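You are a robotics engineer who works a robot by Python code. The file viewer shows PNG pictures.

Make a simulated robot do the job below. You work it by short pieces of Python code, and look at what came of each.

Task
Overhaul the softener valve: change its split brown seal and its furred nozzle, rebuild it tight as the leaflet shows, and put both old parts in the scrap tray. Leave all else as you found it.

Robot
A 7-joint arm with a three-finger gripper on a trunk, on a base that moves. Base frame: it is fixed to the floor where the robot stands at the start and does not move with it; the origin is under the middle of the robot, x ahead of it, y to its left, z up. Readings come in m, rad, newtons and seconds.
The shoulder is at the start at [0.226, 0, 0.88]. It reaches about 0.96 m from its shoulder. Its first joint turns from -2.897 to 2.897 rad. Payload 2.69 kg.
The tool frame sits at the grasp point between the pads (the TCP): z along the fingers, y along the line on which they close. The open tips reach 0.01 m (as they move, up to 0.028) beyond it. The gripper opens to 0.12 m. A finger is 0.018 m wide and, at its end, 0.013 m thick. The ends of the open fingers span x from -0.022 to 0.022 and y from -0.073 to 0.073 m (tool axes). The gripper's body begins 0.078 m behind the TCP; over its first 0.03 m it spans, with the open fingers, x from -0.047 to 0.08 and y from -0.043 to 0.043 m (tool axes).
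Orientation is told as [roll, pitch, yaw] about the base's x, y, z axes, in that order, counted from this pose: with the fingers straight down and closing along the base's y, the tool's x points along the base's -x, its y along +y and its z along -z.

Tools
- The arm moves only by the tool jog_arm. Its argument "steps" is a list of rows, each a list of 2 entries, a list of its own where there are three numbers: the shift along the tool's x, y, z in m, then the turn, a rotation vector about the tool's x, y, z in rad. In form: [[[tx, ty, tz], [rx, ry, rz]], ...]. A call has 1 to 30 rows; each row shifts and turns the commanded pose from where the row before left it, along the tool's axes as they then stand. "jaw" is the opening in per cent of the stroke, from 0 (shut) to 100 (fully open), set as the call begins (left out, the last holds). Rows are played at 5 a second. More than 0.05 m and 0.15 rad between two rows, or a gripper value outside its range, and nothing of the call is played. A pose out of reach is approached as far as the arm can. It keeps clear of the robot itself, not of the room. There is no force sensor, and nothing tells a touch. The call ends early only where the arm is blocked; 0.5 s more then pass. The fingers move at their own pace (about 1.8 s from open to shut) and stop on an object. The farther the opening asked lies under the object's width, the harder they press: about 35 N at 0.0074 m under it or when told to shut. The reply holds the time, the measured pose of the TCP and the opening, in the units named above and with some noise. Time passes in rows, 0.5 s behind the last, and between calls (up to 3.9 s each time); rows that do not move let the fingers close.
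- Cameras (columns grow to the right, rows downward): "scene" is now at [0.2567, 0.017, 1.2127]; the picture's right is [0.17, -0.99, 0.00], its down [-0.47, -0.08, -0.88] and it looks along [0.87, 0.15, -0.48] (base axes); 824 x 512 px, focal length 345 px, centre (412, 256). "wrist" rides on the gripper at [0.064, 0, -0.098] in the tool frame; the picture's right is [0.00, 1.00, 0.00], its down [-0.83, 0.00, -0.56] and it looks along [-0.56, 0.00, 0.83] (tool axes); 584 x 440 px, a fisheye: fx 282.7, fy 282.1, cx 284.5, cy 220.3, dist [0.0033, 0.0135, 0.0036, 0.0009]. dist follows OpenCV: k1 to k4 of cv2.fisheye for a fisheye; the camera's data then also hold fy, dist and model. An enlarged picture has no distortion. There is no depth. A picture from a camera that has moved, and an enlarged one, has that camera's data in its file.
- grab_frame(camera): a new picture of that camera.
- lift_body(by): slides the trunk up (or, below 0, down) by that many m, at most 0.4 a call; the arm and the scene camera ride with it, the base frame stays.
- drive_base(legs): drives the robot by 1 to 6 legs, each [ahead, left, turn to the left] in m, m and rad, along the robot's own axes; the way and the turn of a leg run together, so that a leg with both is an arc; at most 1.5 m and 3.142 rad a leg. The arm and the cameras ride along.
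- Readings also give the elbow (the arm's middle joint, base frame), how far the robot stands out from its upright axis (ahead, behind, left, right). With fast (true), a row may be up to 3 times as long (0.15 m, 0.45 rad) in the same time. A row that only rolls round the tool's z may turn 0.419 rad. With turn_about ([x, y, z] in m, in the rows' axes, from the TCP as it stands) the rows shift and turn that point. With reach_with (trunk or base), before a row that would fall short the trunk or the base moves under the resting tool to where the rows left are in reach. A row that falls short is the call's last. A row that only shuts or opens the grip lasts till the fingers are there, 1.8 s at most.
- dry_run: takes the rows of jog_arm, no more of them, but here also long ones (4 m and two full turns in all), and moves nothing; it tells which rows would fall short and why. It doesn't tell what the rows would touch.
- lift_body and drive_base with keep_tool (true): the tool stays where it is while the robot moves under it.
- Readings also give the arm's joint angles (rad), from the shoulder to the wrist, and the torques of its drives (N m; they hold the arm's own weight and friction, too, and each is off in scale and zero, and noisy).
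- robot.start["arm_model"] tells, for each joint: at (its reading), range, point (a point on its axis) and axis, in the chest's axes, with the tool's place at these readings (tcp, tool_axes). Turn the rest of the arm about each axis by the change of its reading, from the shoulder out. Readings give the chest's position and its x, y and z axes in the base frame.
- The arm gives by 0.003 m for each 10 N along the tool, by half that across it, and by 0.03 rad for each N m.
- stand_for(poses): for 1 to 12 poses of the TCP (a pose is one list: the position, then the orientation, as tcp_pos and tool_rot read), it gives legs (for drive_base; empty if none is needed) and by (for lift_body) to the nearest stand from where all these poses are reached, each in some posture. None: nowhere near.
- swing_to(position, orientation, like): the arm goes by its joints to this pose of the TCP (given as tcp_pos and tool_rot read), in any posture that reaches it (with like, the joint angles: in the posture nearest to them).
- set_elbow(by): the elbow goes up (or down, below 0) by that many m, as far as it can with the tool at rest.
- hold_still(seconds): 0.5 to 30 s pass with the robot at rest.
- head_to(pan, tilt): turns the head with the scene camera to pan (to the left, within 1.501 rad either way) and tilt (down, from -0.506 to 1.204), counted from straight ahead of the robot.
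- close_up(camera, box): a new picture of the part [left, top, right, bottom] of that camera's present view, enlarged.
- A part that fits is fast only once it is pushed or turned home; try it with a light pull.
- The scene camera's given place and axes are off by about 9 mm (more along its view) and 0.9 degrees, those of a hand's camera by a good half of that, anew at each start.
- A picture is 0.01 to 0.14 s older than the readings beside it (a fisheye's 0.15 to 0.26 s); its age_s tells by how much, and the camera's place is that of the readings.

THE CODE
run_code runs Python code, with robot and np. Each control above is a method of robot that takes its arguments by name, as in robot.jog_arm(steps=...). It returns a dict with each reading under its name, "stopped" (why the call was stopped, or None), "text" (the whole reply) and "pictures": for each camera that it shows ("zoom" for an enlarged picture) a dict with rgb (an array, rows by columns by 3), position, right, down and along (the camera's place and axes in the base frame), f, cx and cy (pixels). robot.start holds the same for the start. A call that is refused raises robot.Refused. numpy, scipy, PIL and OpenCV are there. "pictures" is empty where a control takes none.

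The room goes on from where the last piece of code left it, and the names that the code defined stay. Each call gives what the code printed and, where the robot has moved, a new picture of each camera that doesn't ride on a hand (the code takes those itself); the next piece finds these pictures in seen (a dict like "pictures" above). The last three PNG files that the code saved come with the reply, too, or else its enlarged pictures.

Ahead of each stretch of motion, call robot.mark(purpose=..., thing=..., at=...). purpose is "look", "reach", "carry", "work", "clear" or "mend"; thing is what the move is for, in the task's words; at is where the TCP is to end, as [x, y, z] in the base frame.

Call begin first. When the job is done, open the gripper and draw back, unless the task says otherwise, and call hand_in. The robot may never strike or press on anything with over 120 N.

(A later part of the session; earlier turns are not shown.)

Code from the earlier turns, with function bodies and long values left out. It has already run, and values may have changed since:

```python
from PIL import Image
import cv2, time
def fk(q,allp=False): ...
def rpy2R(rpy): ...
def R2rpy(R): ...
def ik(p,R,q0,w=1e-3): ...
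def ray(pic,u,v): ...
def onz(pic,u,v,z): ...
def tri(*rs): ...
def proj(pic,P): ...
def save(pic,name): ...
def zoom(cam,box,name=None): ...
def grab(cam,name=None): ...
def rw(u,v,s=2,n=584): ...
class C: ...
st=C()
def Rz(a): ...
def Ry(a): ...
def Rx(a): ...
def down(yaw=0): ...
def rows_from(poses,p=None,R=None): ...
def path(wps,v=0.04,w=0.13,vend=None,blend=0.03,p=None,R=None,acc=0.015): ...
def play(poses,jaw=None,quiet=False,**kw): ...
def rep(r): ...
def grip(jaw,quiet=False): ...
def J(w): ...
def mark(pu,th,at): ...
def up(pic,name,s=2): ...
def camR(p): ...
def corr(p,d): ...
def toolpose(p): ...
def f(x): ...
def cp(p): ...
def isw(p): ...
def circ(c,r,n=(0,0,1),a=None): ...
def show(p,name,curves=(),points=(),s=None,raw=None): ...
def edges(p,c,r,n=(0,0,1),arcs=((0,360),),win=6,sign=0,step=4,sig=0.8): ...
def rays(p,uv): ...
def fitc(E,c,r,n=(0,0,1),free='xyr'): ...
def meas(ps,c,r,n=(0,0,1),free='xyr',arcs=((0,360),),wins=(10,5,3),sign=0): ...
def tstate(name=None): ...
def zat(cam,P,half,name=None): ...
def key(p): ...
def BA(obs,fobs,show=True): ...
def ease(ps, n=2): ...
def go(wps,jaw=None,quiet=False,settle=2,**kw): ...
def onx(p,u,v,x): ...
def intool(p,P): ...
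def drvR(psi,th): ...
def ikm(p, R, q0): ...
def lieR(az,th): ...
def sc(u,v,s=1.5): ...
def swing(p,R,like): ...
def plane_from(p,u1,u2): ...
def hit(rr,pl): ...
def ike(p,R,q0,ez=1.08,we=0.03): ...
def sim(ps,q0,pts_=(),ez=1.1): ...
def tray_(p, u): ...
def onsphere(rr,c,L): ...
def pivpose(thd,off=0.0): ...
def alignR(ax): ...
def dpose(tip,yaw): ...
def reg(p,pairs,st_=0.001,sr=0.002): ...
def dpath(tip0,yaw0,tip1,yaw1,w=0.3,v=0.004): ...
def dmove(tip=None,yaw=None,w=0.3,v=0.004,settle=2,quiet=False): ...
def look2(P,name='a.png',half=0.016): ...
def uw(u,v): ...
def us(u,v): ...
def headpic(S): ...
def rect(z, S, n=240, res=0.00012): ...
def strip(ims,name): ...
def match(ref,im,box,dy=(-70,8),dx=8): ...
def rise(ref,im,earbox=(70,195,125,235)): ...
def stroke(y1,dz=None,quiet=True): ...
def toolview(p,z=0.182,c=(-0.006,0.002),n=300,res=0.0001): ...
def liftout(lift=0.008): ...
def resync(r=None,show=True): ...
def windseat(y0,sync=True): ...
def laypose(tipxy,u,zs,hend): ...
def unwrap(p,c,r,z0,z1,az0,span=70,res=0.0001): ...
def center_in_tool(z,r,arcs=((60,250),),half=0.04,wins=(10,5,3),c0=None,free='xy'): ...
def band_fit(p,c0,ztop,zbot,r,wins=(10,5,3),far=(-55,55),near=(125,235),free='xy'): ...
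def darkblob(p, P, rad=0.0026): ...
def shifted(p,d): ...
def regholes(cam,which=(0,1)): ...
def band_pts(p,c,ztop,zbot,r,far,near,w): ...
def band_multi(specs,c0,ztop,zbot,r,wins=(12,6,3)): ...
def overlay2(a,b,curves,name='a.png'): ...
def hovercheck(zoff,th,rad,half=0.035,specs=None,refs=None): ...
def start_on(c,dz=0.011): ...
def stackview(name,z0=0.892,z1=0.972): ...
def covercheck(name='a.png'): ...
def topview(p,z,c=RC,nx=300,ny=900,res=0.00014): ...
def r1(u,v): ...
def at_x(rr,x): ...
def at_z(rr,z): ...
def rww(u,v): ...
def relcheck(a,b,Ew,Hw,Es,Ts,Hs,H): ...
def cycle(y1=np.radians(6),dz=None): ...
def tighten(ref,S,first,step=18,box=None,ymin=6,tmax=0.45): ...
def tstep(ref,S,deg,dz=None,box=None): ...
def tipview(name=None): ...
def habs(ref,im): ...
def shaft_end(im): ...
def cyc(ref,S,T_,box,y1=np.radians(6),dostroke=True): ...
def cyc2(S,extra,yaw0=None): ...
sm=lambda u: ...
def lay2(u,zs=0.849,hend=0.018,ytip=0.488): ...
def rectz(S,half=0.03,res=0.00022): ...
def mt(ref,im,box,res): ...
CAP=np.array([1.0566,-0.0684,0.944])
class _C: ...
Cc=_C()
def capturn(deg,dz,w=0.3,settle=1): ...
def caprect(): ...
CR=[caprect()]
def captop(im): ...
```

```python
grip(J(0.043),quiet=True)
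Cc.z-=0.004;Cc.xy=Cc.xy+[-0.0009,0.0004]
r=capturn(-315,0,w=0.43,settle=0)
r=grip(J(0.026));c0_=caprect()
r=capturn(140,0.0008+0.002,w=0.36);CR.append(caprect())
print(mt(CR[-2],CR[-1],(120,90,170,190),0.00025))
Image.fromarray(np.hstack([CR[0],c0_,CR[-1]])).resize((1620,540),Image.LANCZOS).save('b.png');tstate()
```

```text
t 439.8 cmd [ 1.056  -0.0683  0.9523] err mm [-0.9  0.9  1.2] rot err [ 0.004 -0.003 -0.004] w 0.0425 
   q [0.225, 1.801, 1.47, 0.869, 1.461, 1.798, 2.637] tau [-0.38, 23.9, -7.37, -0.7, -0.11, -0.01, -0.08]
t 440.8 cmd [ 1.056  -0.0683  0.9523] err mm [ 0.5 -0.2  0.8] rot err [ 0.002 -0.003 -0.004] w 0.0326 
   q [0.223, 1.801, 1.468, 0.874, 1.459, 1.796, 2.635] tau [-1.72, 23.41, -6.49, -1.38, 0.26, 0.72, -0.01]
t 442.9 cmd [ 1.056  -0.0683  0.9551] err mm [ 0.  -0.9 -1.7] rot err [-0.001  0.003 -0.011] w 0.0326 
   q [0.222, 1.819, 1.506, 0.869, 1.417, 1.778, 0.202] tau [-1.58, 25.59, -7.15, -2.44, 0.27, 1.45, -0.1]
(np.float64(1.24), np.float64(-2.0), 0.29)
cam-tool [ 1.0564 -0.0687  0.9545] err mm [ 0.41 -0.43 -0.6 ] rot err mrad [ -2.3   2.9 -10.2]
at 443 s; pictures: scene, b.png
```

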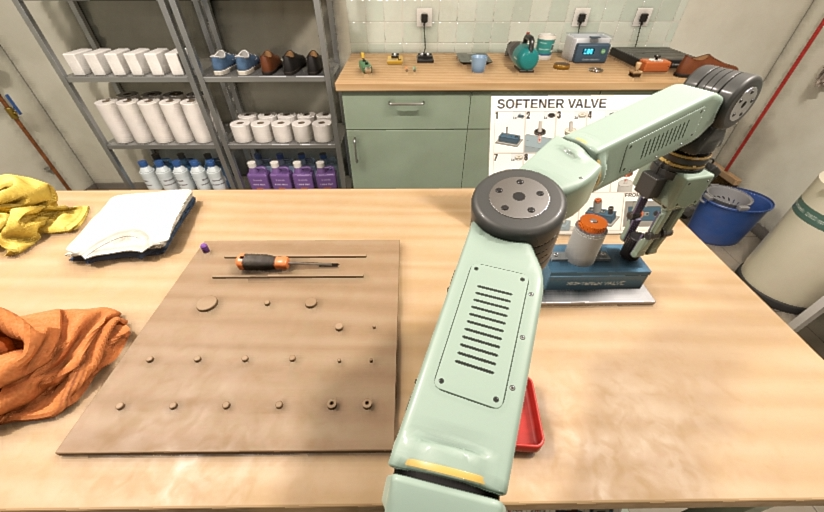

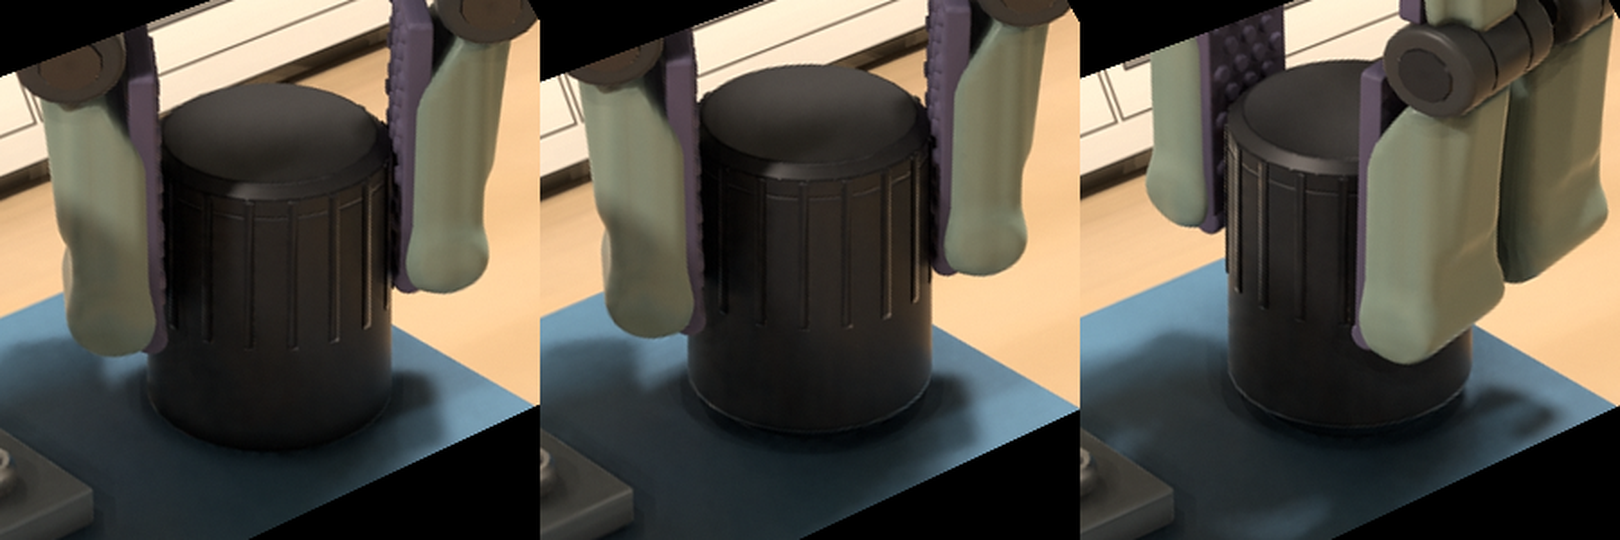

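```python
Cc.xy=Cc.xy+[0,-0.0007]
r=capturn(175,0.0010,w=0.36);CR.append(caprect())
Image.fromarray(np.hstack([CR[0],CR[-2],CR[-1]])).resize((1620,540),Image.LANCZOS).save('b.png');tstate()
```

```text
t 445.2 cmd [ 1.056  -0.069   0.9561] err mm [-0.1  0.  -0.7] rot err [-0.002  0.004 -0.002] w 0.0326 
   q [0.225, 1.883, 1.641, 0.866, 1.283, 1.721, -2.843] tau [-0.52, 27.03, -7.61, -4.23, 0.34, 0.54, -0.05]
cam-tool [ 1.0546 -0.0688  0.9549] err mm [-1.38  0.21 -1.23] rot err mrad [-0.2  4.2 -3. ]
at 445 s; pictures: scene, b.png
```

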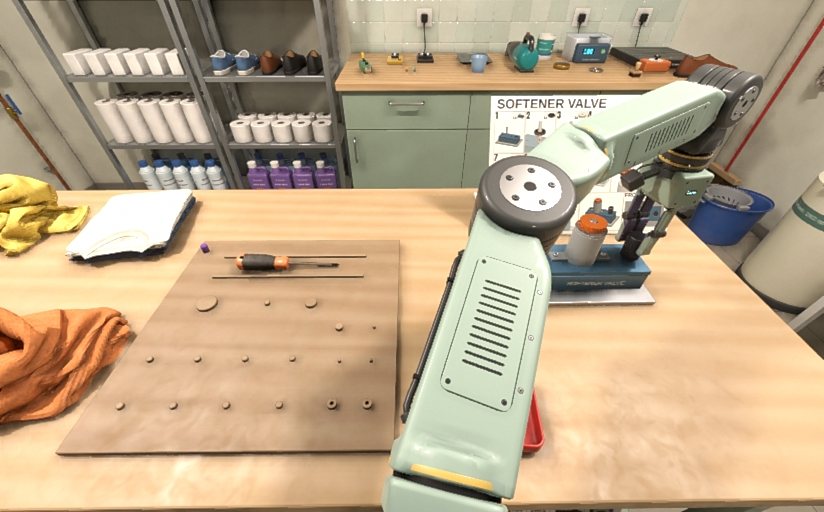

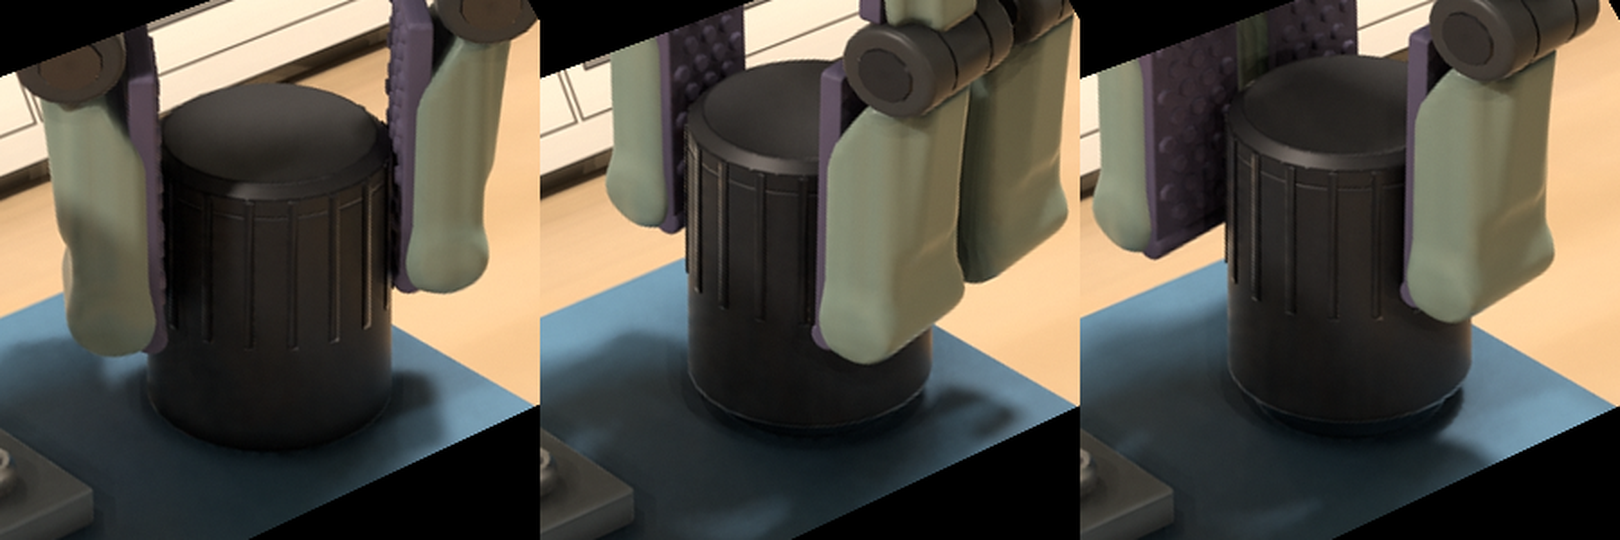

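```python
grip(J(0.043),quiet=True)
Cc.z-=0.002
r=capturn(-315,0,w=0.43,settle=0)
r=grip(J(0.026));c0_=caprect()
r=capturn(185,0.001+0.0022,w=0.36);CR.append(caprect())
Image.fromarray(np.hstack([CR[0],c0_,CR[-1]])).resize((1620,540),Image.LANCZOS).save('b.png');tstate()
```

```text
t 448.9 cmd [ 1.056  -0.069   0.9541] err mm [-1.3  1.8  1.6] rot err [-0.002  0.    -0.006] w 0.0428 
   q [0.223, 1.801, 1.463, 0.876, 1.461, 1.799, 2.635] tau [0.13, 23.46, -7.31, -0.9, -0.08, 0.03, -0.07]
t 450.1 cmd [ 1.056  -0.069   0.9541] err mm [-1.2  1.9  1.5] rot err [-0.002 -0.002 -0.004] w 0.0331 
   q [0.222, 1.801, 1.463, 0.876, 1.461, 1.799, 2.634] tau [0.83, 23.61, -7.64, -0.61, -0.05, 0.08, -0.1]
t 452.5 cmd [ 1.056  -0.069   0.9573] err mm [0.  0.2 1.3] rot err [ 0.001  0.    -0.005] w 0.0331 
   q [0.234, 1.845, 1.545, 0.848, 1.381, 1.773, -0.579] tau [0.0, 24.17, -7.38, -1.46, -0.12, -0.1, 0.01]
cam-tool [ 1.0556 -0.0685  0.9602] err mm [-0.4   0.5   2.93] rot err mrad [ 3.5  0.3 -3.7]
at 452 s; pictures: scene, b.png
```

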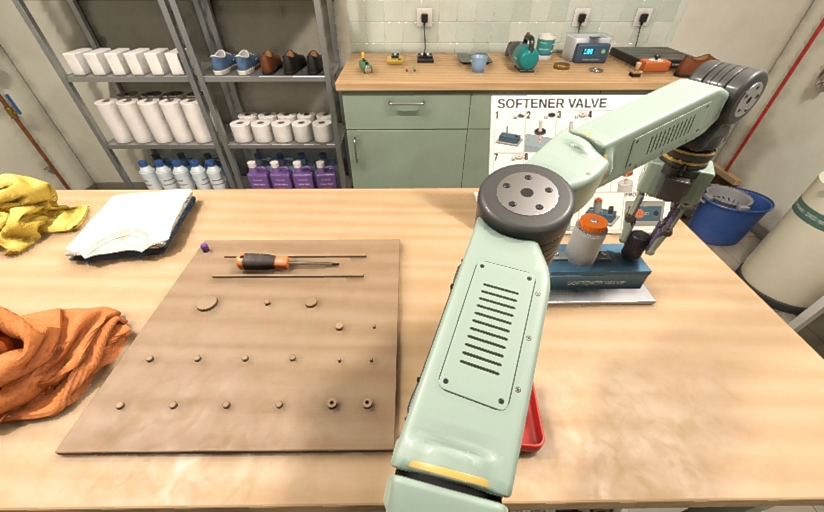

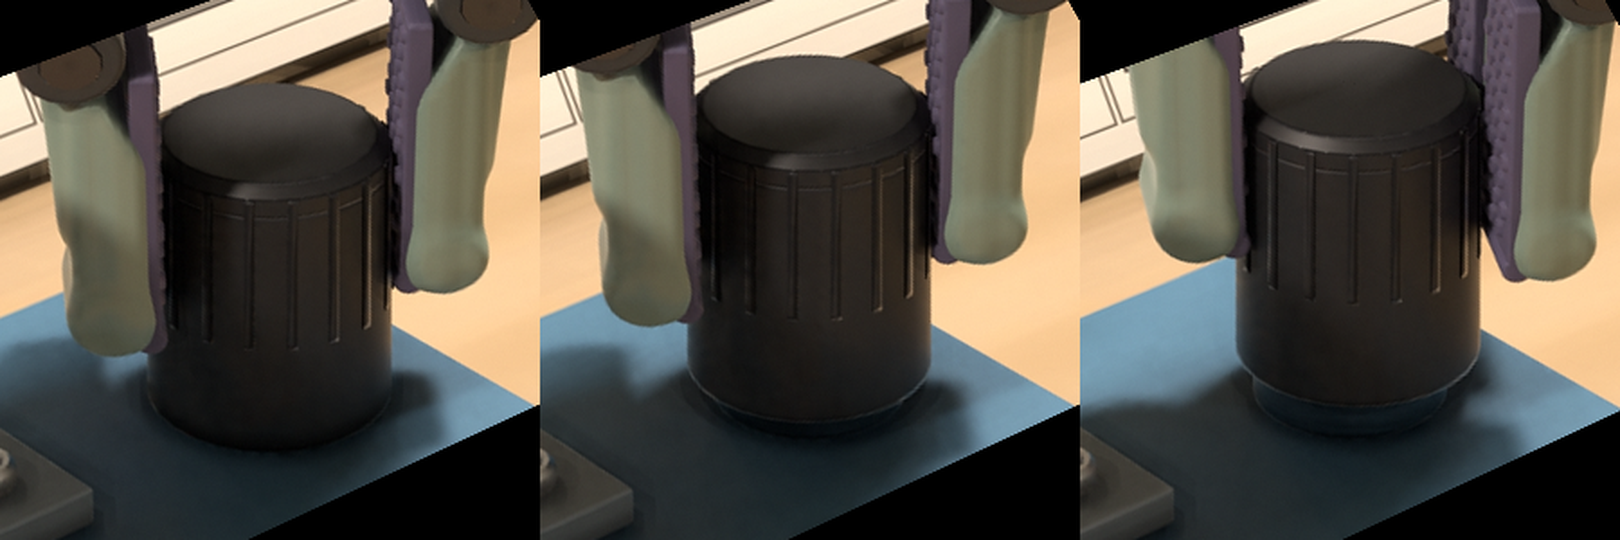

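```python
PARKC=np.array([0.925,-0.14])
st.p=st.p+np.array([-0.0002,0.0003,0.002])
mark('carry','black cap',np.r_[PARKC,0.8913])
p0=st.p+np.array([0.0007,0.0008,0])
r=go([p0+[0,0,0.004],p0+[0,0,0.05]],v=0.015,blend=0.003,settle=1)
a,b=look2(np.r_[CAP[:2],0.92],'a.png',0.03);tstate()
```

```text
t 453.6 cmd [ 1.0565 -0.0679  1.0093] err mm [-0.1 -0.7 -0.1] rot err [ 0.001  0.    -0.005] w 0.0331 
   q [0.297, 1.909, 1.536, 0.709, 1.37, 1.85, -0.513] tau [-0.01, 23.69, -5.68, -0.95, 0.01, 0.04, -0.09]
cam-tool [ 1.0579 -0.0675  1.0089] err mm [ 1.37  0.39 -0.4 ] rot err mrad [ 0.9  1.3 -2.8]
at 454 s; pictures: scene, a.png
```

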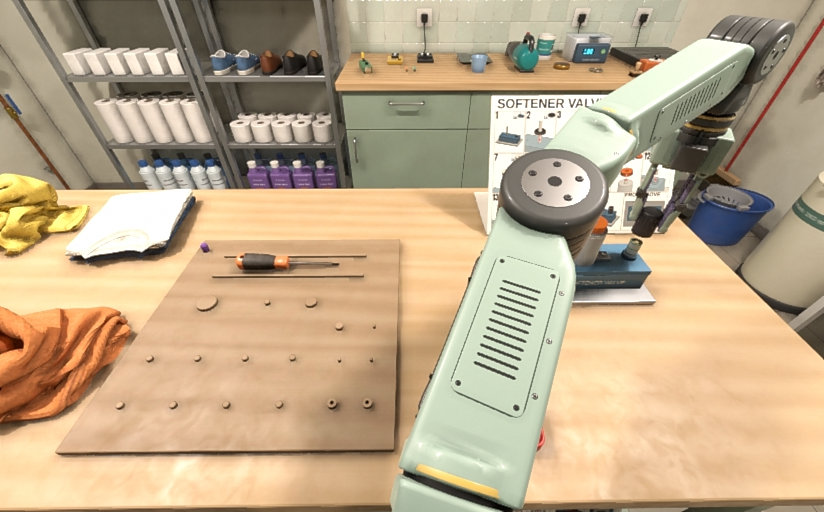

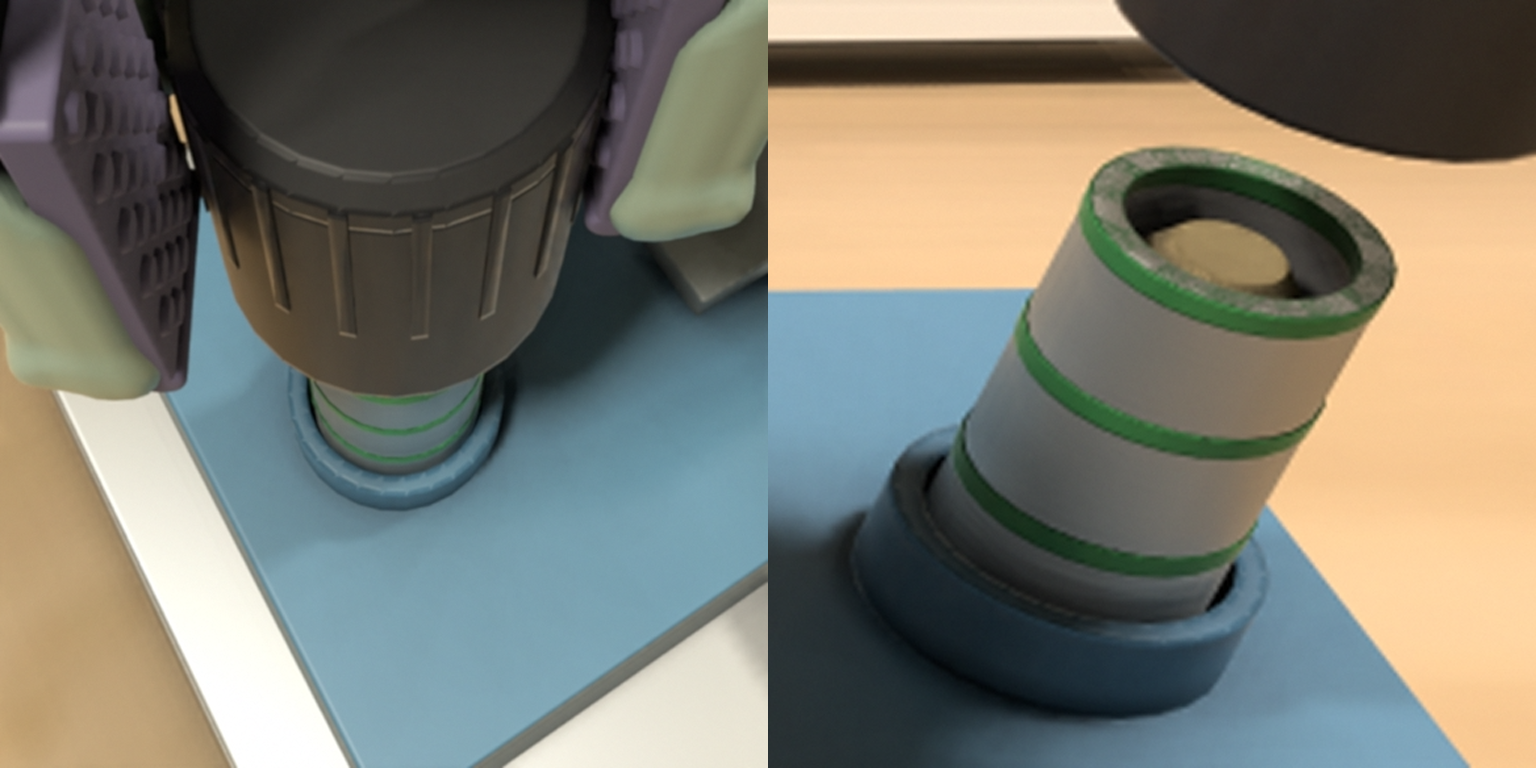

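```python
SCRZ0=zat('scene',np.r_[CAP[:2],0.92],0.03)
tg=np.r_[PARKC,0.8935]
r=go([np.array([1.0,-0.105,1.012]),np.r_[PARKC,0.96],tg],v=0.04,blend=[0.04,0.04],acc=0.01)
a,b=look2(np.r_[PARKC,0.85],'a.png',0.035);tstate()
```

```text
t 456.0 cmd [ 0.925  -0.14    0.8935] err mm [ 0.4  1.6 -2.1] rot err [ 0.001  0.    -0.005] w 0.0331 
   q [0.269, 1.784, 1.567, 1.229, 1.37, 1.648, -0.981] tau [-0.24, 20.7, -9.41, -1.73, 0.0, -0.05, 0.01]
cam-tool [ 0.9263 -0.1377  0.8931] err mm [ 1.27  2.28 -0.36] rot err mrad [ 3.1  0.7 -4.1]
at 456 s; pictures: scene, a.png
```

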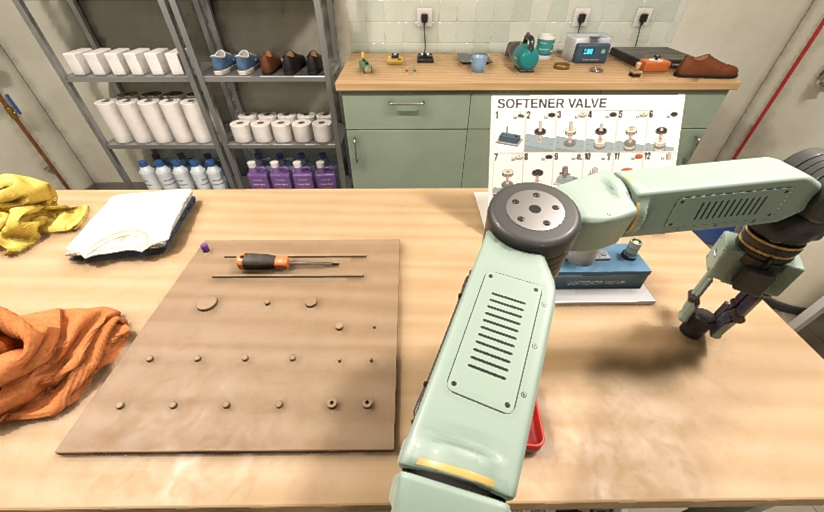

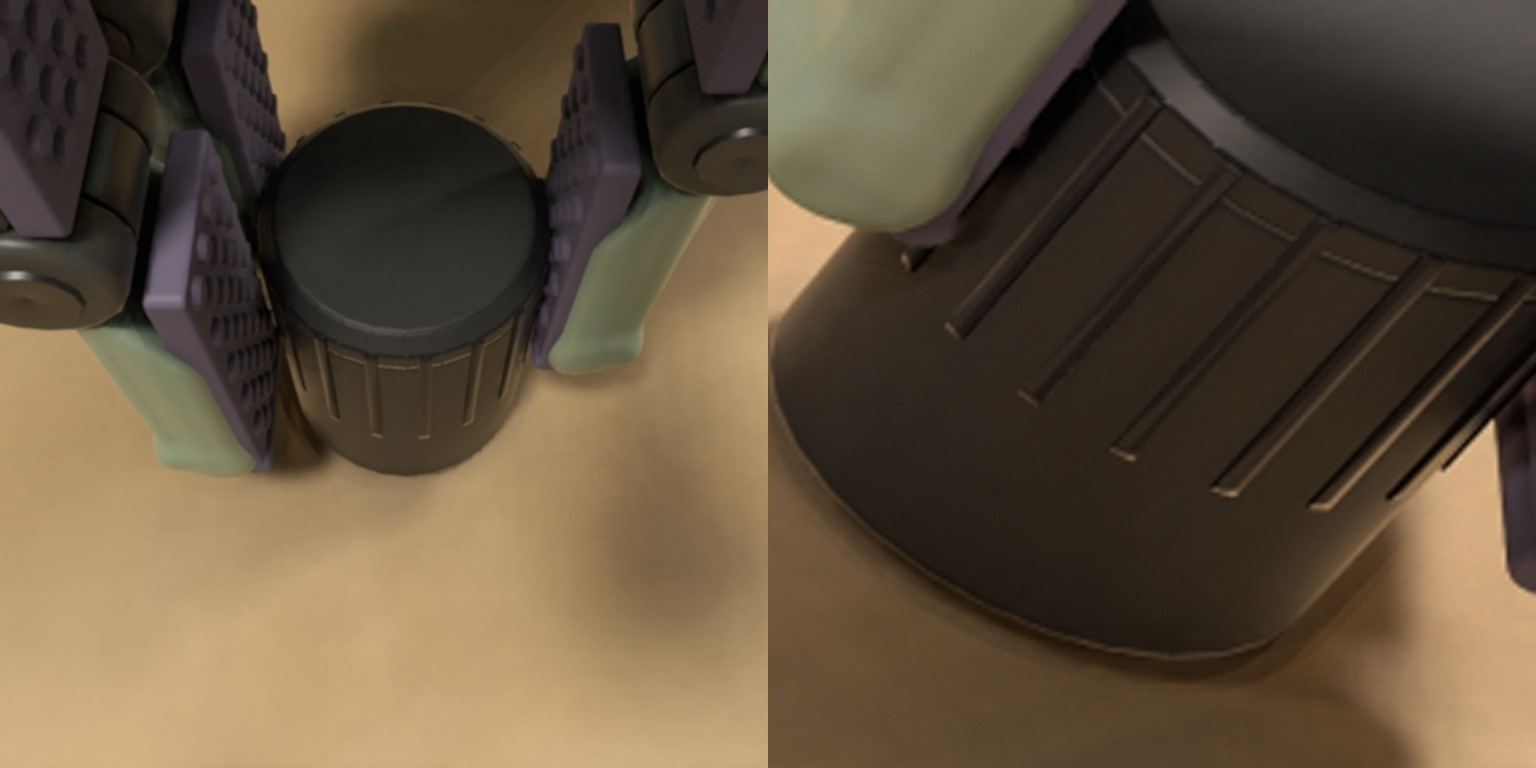

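```python
r=go([st.p-[0,0,0.0022]],v=0.002,settle=0)
mark('clear','black cap',st.p+[0,0,0.05])
r=grip(J(0.044))
sz=zat('scene',np.r_[CAP[:2],0.92],0.03)
im=rect(sz,np.r_[CAP[:2],0.92],n=400,res=0.00011)
im=cv2.resize(im,None,fx=2,fy=2,interpolation=cv2.INTER_CUBIC).copy()
for k in range(-24,25,2):
    y=int(round((200-k*0.001/(0.00011*1.3))*2));cv2.line(im,(0,y),(20 if k%10 else 50,y),(255,0,0),1)
    if k%10==0: cv2.putText(im,str(920+k),(55,y+5),0,0.6,(255,0,0),1)
for k in range(-20,21,2):
    x=int(round((200+k*0.001/0.00011)*2));cv2.line(im,(x,780 if k%10 else 750),(x,800),(255,0,0),1)
Image.fromarray(im).save('b.png');save(sz,'z.png')
```

```text
t 456.7 cmd [ 0.925  -0.14    0.8913] err mm [-0.1  2.2 -1.2] rot err [ 0.002  0.002 -0.005] w 0.0331 
   q [0.272, 1.782, 1.569, 1.227, 1.372, 1.646, -0.979] tau [0.37, 21.69, -9.18, -1.6, 0.0, 0.07, -0.03]
t 457.3 cmd [ 0.925  -0.14    0.8913] err mm [ 0.   2.3 -1.2] rot err [ 0.001  0.    -0.005] w 0.0443 
   q [0.272, 1.782, 1.569, 1.227, 1.372, 1.646, -0.979] tau [-0.43, 21.57, -9.34, -1.57, -0.15, 0.02, -0.04]
at 457 s; pictures: scene, b.png, z.png
```

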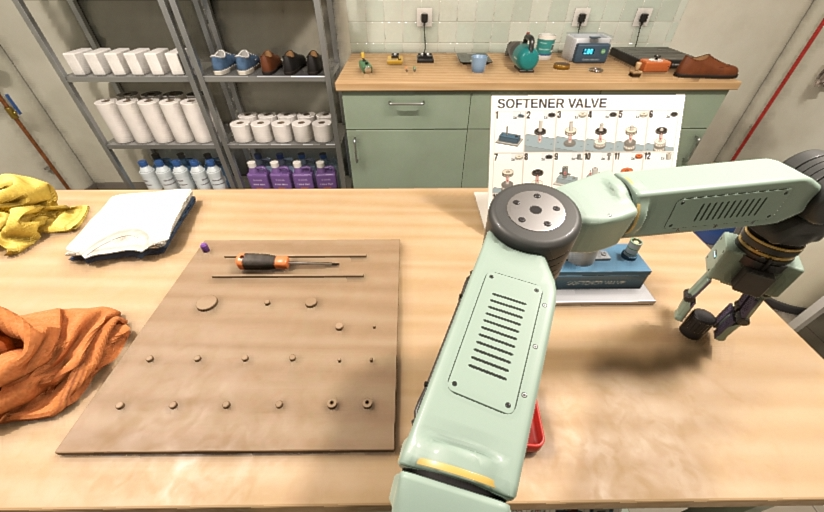

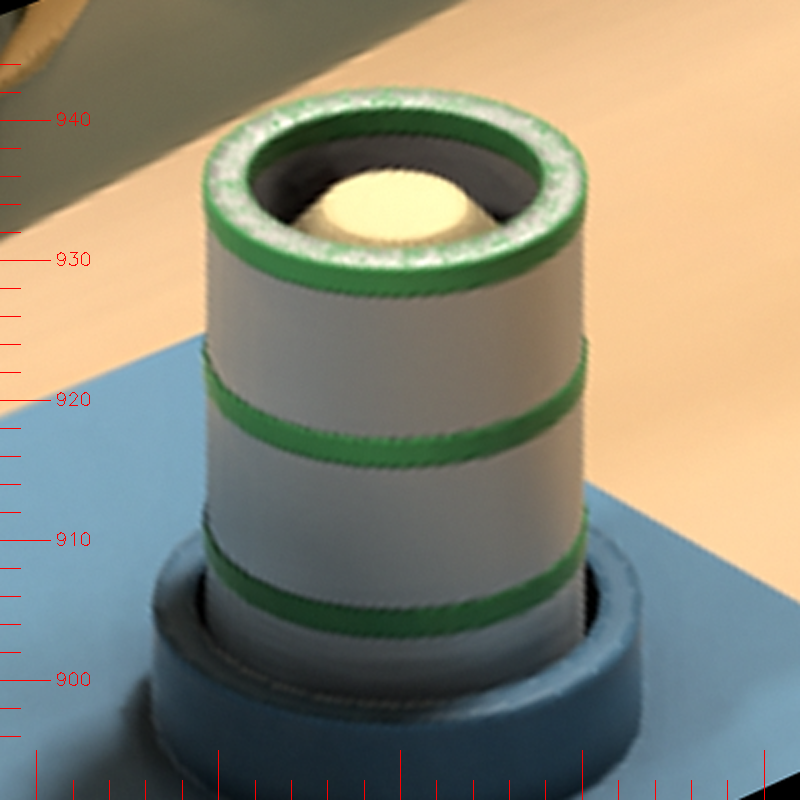

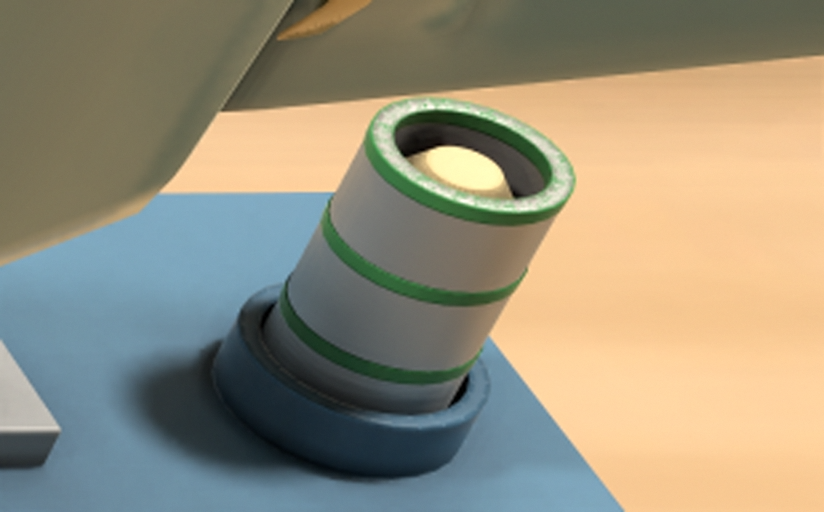

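```python
NZ=np.array([1.0565,-0.0683])
st.p=st.p+np.array([0.0003,0.001,-0.0005])
mark('reach','screen',np.r_[NZ,0.945])
tg=np.r_[NZ,0.972]
r=go([st.p+[0,0,0.075],np.array([1.0,-0.095,0.995]),np.r_[NZ,0.992],tg],v=0.04,blend=[0.035,0.04,0.015],acc=0.01,jaw=J(0.04))
a,b=look2(np.r_[NZ,0.925],'a.png',0.025);tstate()
CAPP=zat('scene',np.r_[PARKC,0.865],0.04,'z.png')
```

```text
t 459.6 cmd [ 1.0565 -0.0683  0.972 ] err mm [-0.1 -1.4 -0.6] rot err [ 0.001  0.    -0.005] w 0.0399 
   q [0.251, 1.864, 1.552, 0.812, 1.368, 1.789, -0.56] tau [-0.28, 23.66, -7.0, -1.38, -0.08, -0.05, -0.09]
cam-tool [ 1.0582 -0.0694  0.9717] err mm [ 1.67 -1.14 -0.26] rot err mrad [ 3.3  2.5 -3.3]
at 460 s; pictures: scene, a.png, z.png
```

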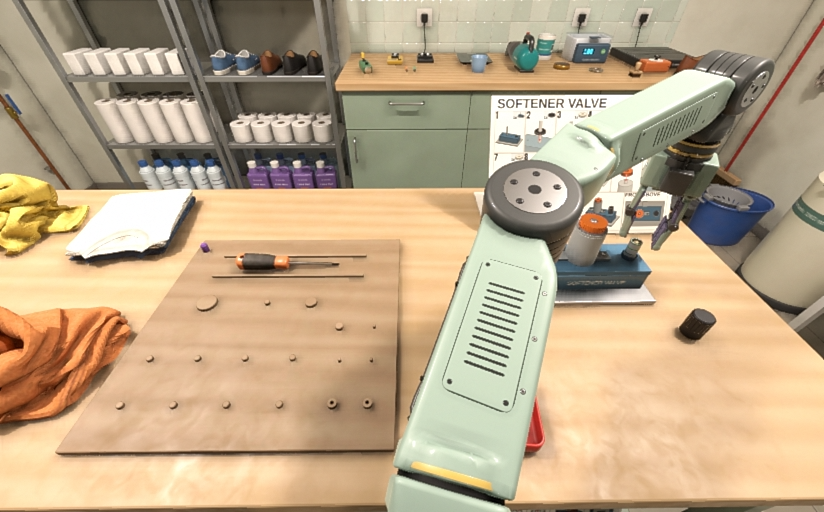

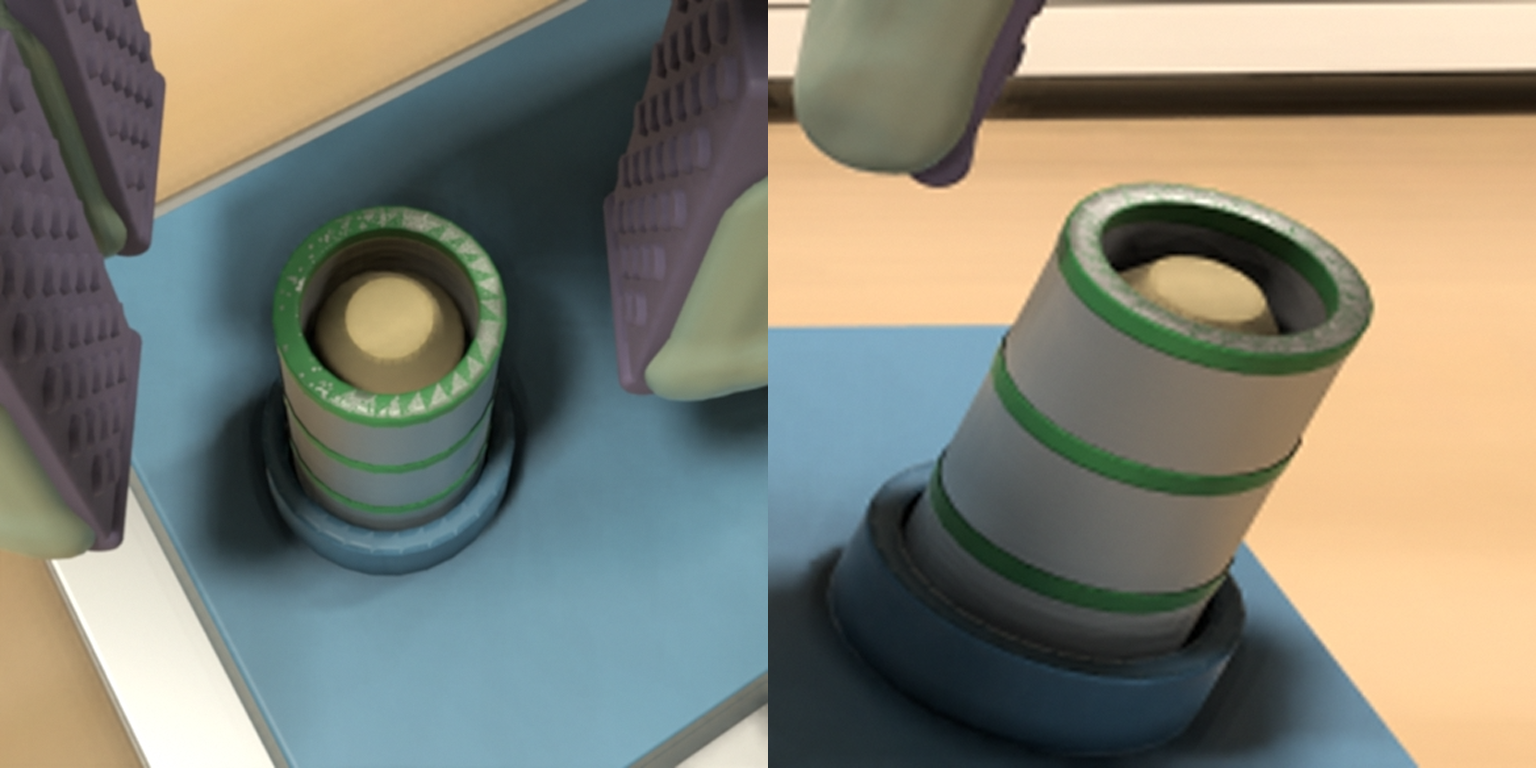

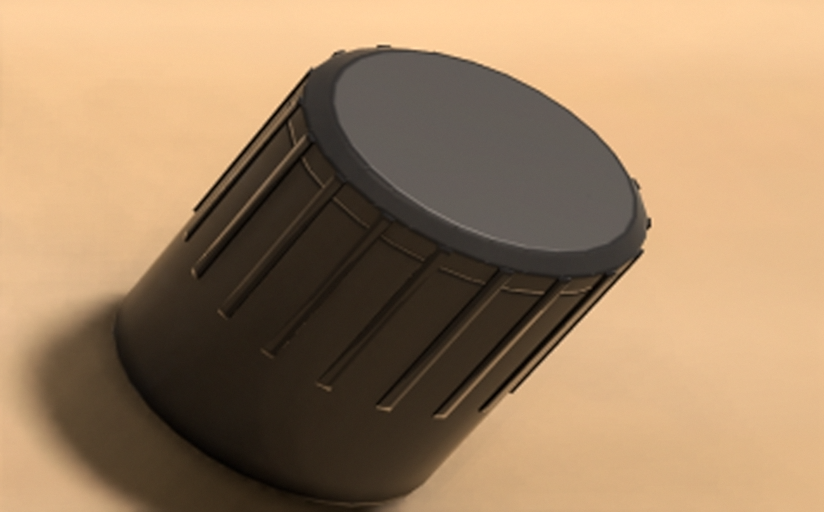

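```python
S1_,e=tri(ray(cp(a),*uw(390.5,313)),ray(cp(b),*us(1217,268)));print(S1_,e,intool(a,S1_))
N1_,e=tri(ray(cp(a),*uw(390,317)),ray(cp(b),*us(1206,287)));print(N1_,e)
def onaxis(p,uv,xy):
    o,d=ray(cp(p),*uv);t=((np.array(xy)-o[:2])@d[:2])/(d[:2]@d[:2]);return o+t*d
print(onaxis(b,us(1217,268),NZ),onaxis(b,us(1206,287),NZ))
SCR_TOP=0.9358
ct=intool(a,onz(cp(a),*uw(390.5,313),S1_[2]));print(ct)
GC=np.array([0,0.0000])
d=st.R@np.array([ct[0]-GC[0],ct[1]-GC[1],0]);print(d)
st.p=np.r_[NZ-d[:2],SCR_TOP+ct[2]];print(st.p)
tg=np.r_[NZ,0.945]
go([tg+[0,0,0.017],tg],v=0.012,blend=0.006,settle=1,jaw=J(0.033))
r=grip(J(0.0145))
a,b=look2(np.r_[NZ,0.92],'a.png',0.028);tstate()
```

```text
[ 1.0569 -0.0679  0.9361] [0.0002 0.0002] [-0.0017 -0.0006  0.0356]
[ 1.0566 -0.0677  0.9345] [0.0002 0.0002]
[ 1.0567 -0.0681  0.9362] [ 1.0567 -0.0681  0.9343]
[-0.0017 -0.0008  0.0356]
[-0.0011  0.0016  0.    ]
[ 1.0576 -0.0699  0.9714]
t 460.7 cmd [ 1.0565 -0.0683  0.945 ] err mm [-1.9  1.5  0.2] rot err [ 0.003 -0.001 -0.005] w 0.0335 
   q [0.213, 1.833, 1.559, 0.89, 1.374, 1.747, -0.595] tau [-0.24, 23.91, -7.64, -1.63, -0.08, 0.02, -0.04]
t 461.8 cmd [ 1.0565 -0.0683  0.945 ] err mm [-1.7  1.5  0.1] rot err [ 0.001  0.    -0.005] w 0.0198 
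   q [0.213, 1.833, 1.559, 0.89, 1.374, 1.747, -0.595] tau [0.28, 23.49, -7.12, -1.76, -0.08, -0.03, -0.1]
cam-tool [ 1.0563 -0.0669  0.9453] err mm [-0.16  1.37  0.26] rot err mrad [ 4.1  0.5 -5.8]
at 462 s; pictures: scene, a.png
```

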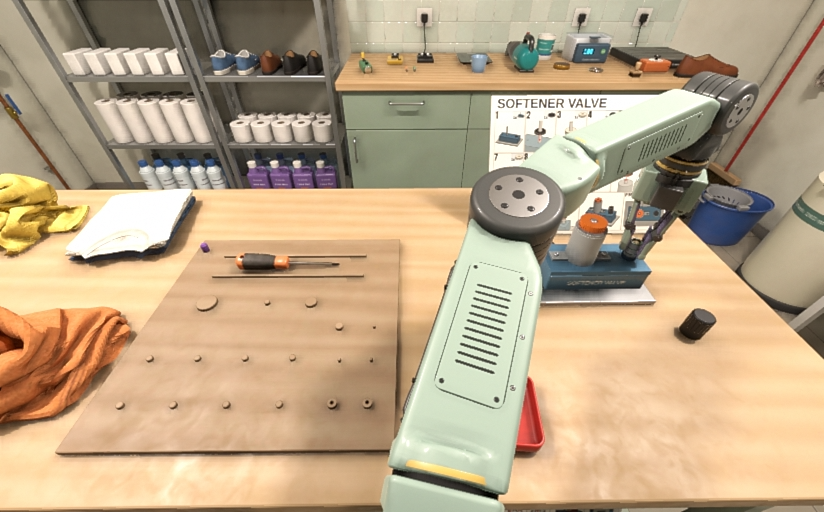

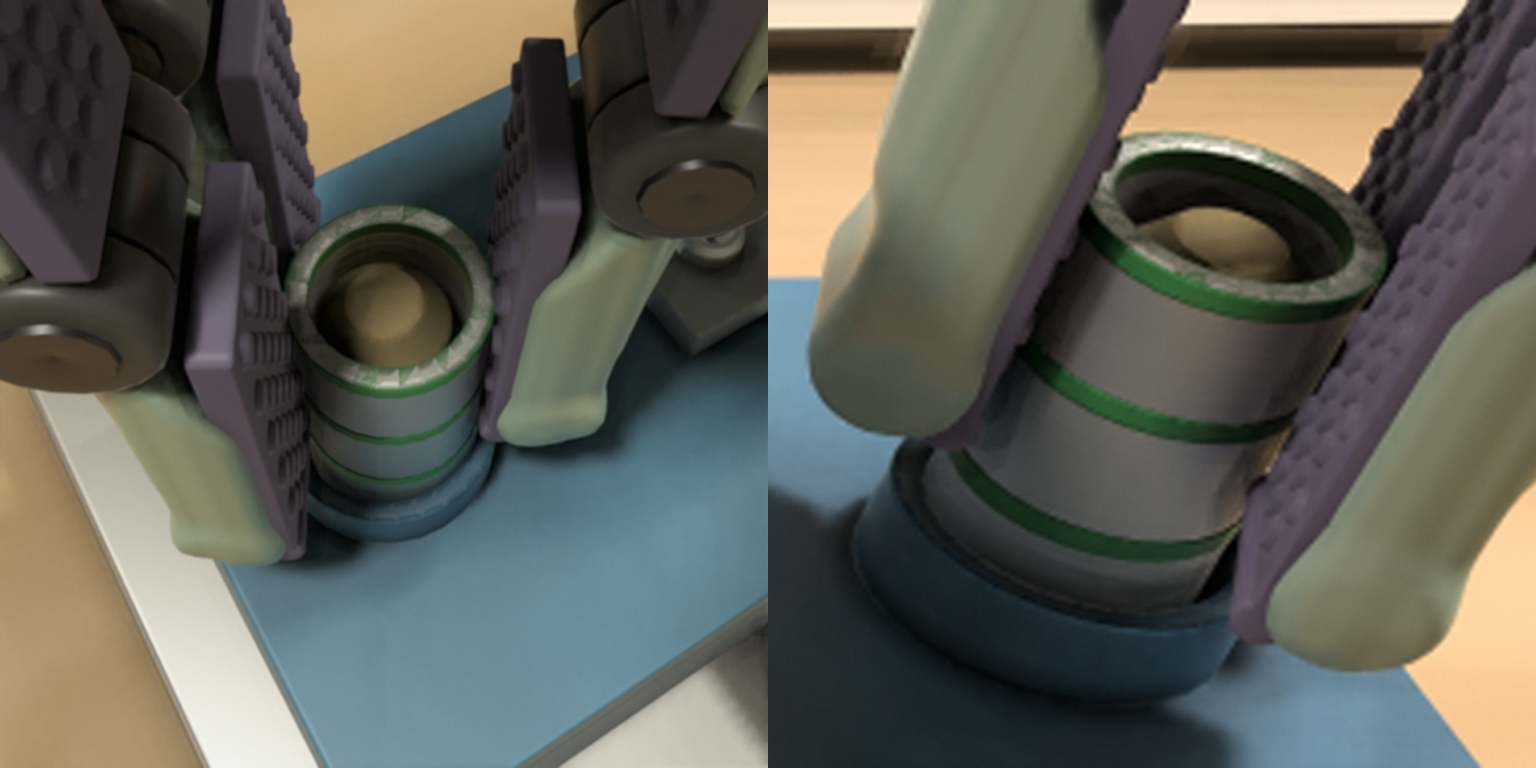

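```python
SCR_T=intool(a,onz(cp(a),*uw(390,295),0.936));print(SCR_T)
PARKS=np.array([0.925,-0.065])
mark('carry','screen',np.r_[PARKS,0.885])
r=go([st.p+[0,0,0.007]],v=0.003,settle=0)
a,b=look2(np.r_[NZ,0.92],'b.png',0.028)
ez=r['tcp_pos'][2]-st.p[2];print(ez)
if ez>-0.002:
    r=go([st.p+[0,0,0.043]],v=0.012,settle=1)
    a,b=look2(np.r_[NZ,0.925],'a.png',0.028)
```

```text
[0.0011 0.0005 0.0093]
t 462.9 cmd [ 1.0565 -0.0683  0.952 ] err mm [-0.8  1.8 -0.7] rot err [ 0.001  0.    -0.005] w 0.0198 
   q [0.218, 1.841, 1.555, 0.88, 1.37, 1.758, -0.592] tau [0.72, 23.39, -7.15, -1.99, -0.04, 0.08, -0.03]
-0.0006999999999999229
t 464.1 cmd [ 1.0565 -0.0683  0.995 ] err mm [-1.9  0.9  1.3] rot err [ 0.002  0.002 -0.005] w 0.0198 
   q [0.269, 1.897, 1.545, 0.768, 1.358, 1.826, -0.543] tau [0.67, 23.98, -6.12, -2.56, 0.0, 0.11, -0.02]
at 464 s; pictures: scene, b.png, a.png
```

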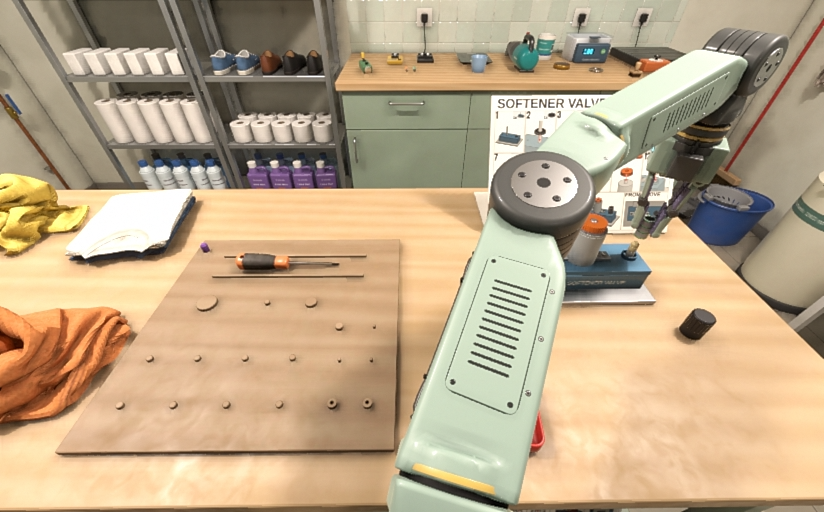

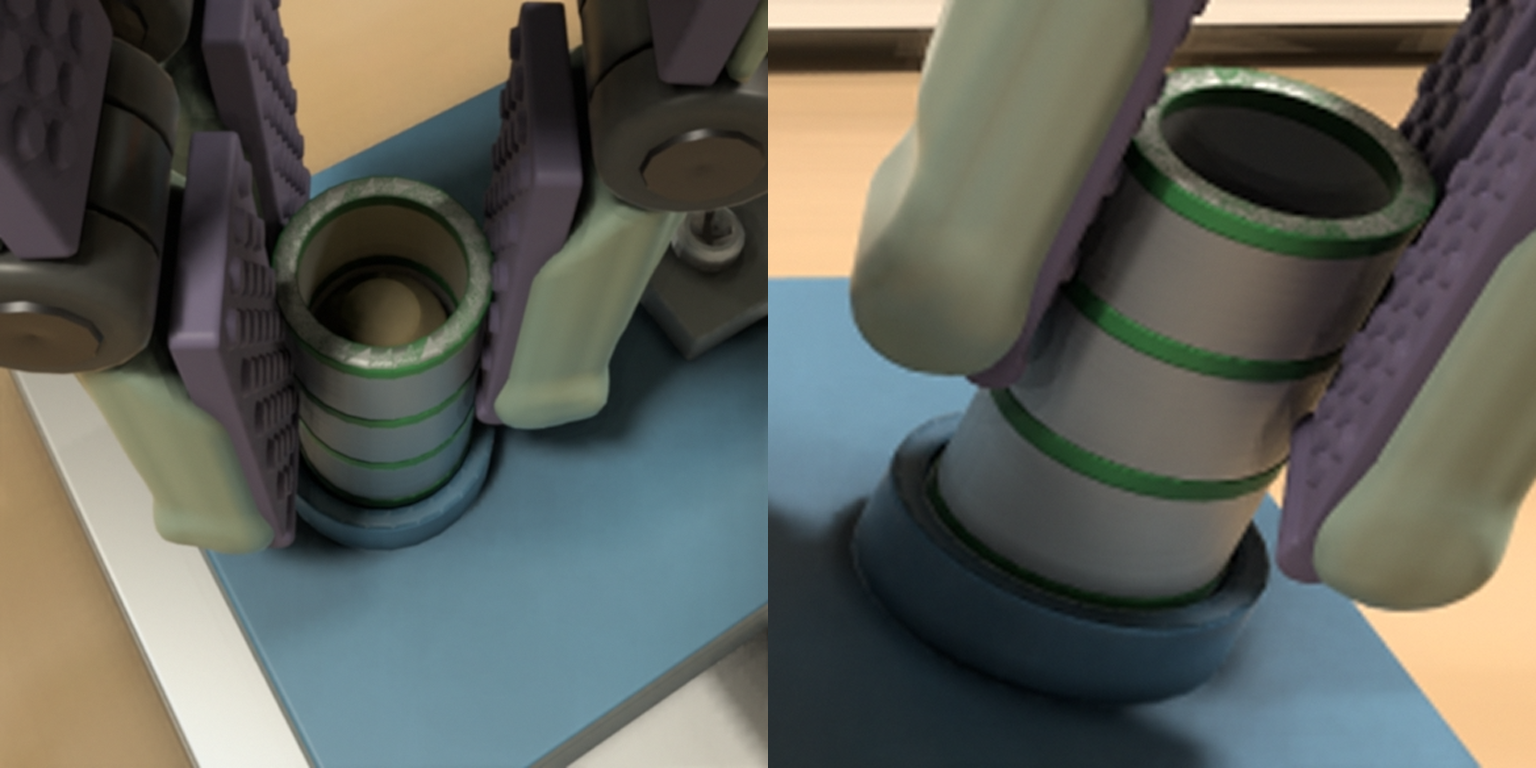

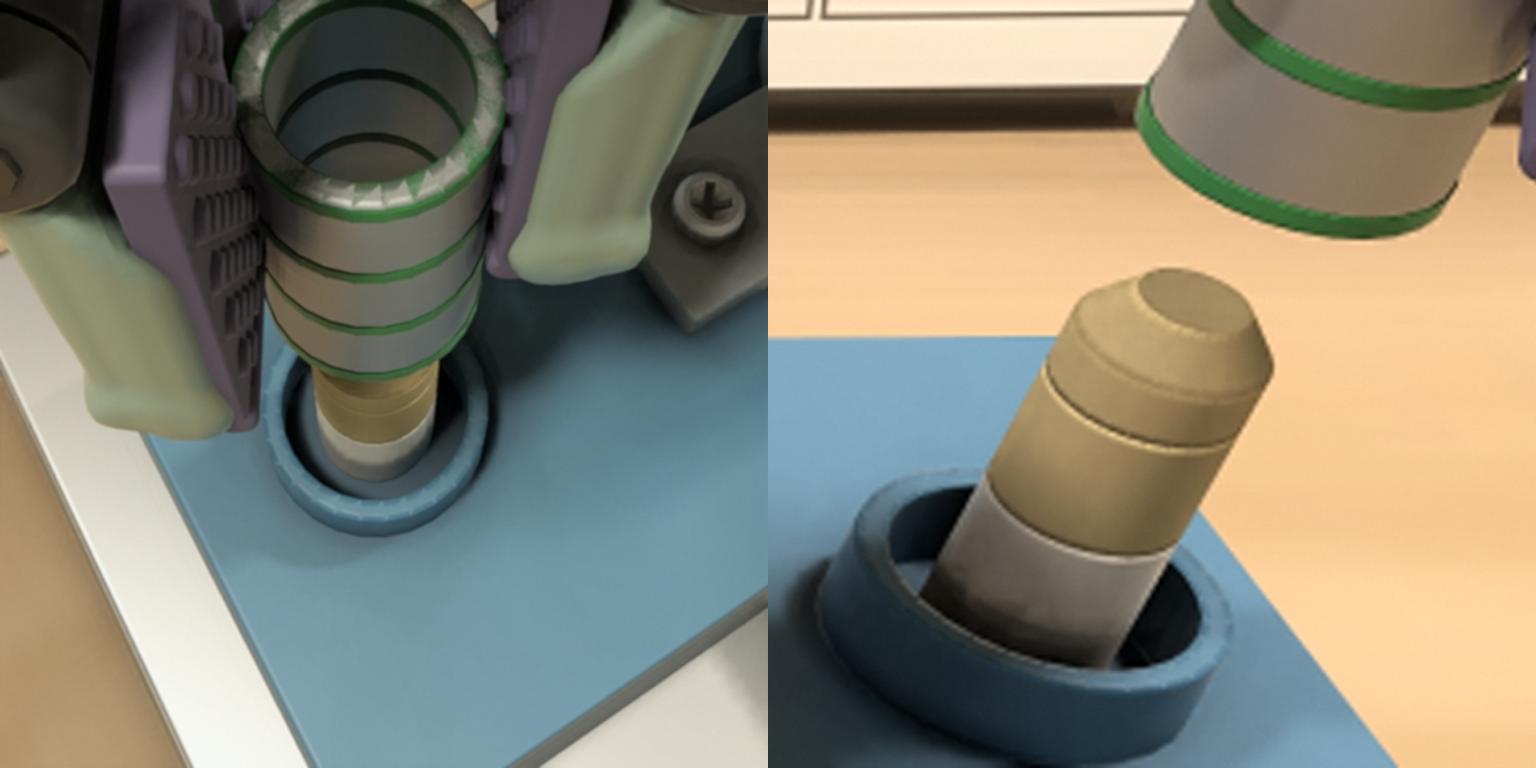

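```python
NOZ0=zat('scene',np.r_[NZ,0.92],0.03)
tg=np.r_[PARKS,0.8855]
r=go([np.array([1.0,-0.066,0.995]),np.r_[PARKS,0.95],tg],v=0.04,blend=[0.04,0.04],acc=0.01)
a,b=look2(np.r_[PARKS,0.85],'a.png',0.03);tstate()
def ruler(sz,c,zc,name):
    im=rect(sz,np.r_[c,zc],n=400,res=0.00011)
    im=cv2.resize(im,None,fx=2,fy=2,interpolation=cv2.INTER_CUBIC).copy()
    for k in range(-24,25,2):
        y=int(round((200-k*0.001/(0.00011*1.3))*2));cv2.line(im,(0,y),(20 if k%10 else 50,y),(255,0,0),1)
        if k%10==0: cv2.putText(im,str(round(zc*1000+k)),(55,y+5),0,0.6,(255,0,0),1)
    for k in range(-20,21,2):
        x=int(round((200+k*0.001/0.00011)*2));cv2.line(im,(x,780 if k%10 else 750),(x,800),(255,0,0),1)
    if name: Image.fromarray(im).save(name)
    return im
ruler(NOZ0,NZ,0.92,'b.png');
```

```text
t 466.4 cmd [ 0.925  -0.065   0.8855] err mm [-2.1  0.8  0.3] rot err [ 0.001  0.    -0.005] w 0.0198 
   q [0.038, 1.777, 1.525, 1.522, 1.367, 1.628, -1.045] tau [0.5, 18.76, -9.85, -2.29, 0.03, -0.08, -0.05]
cam-tool [ 0.9234 -0.0627  0.8866] err mm [-1.6   2.26  1.09] rot err mrad [ 3.8 -0.5 -4.3]
at 466 s; pictures: scene, a.png, b.png
```

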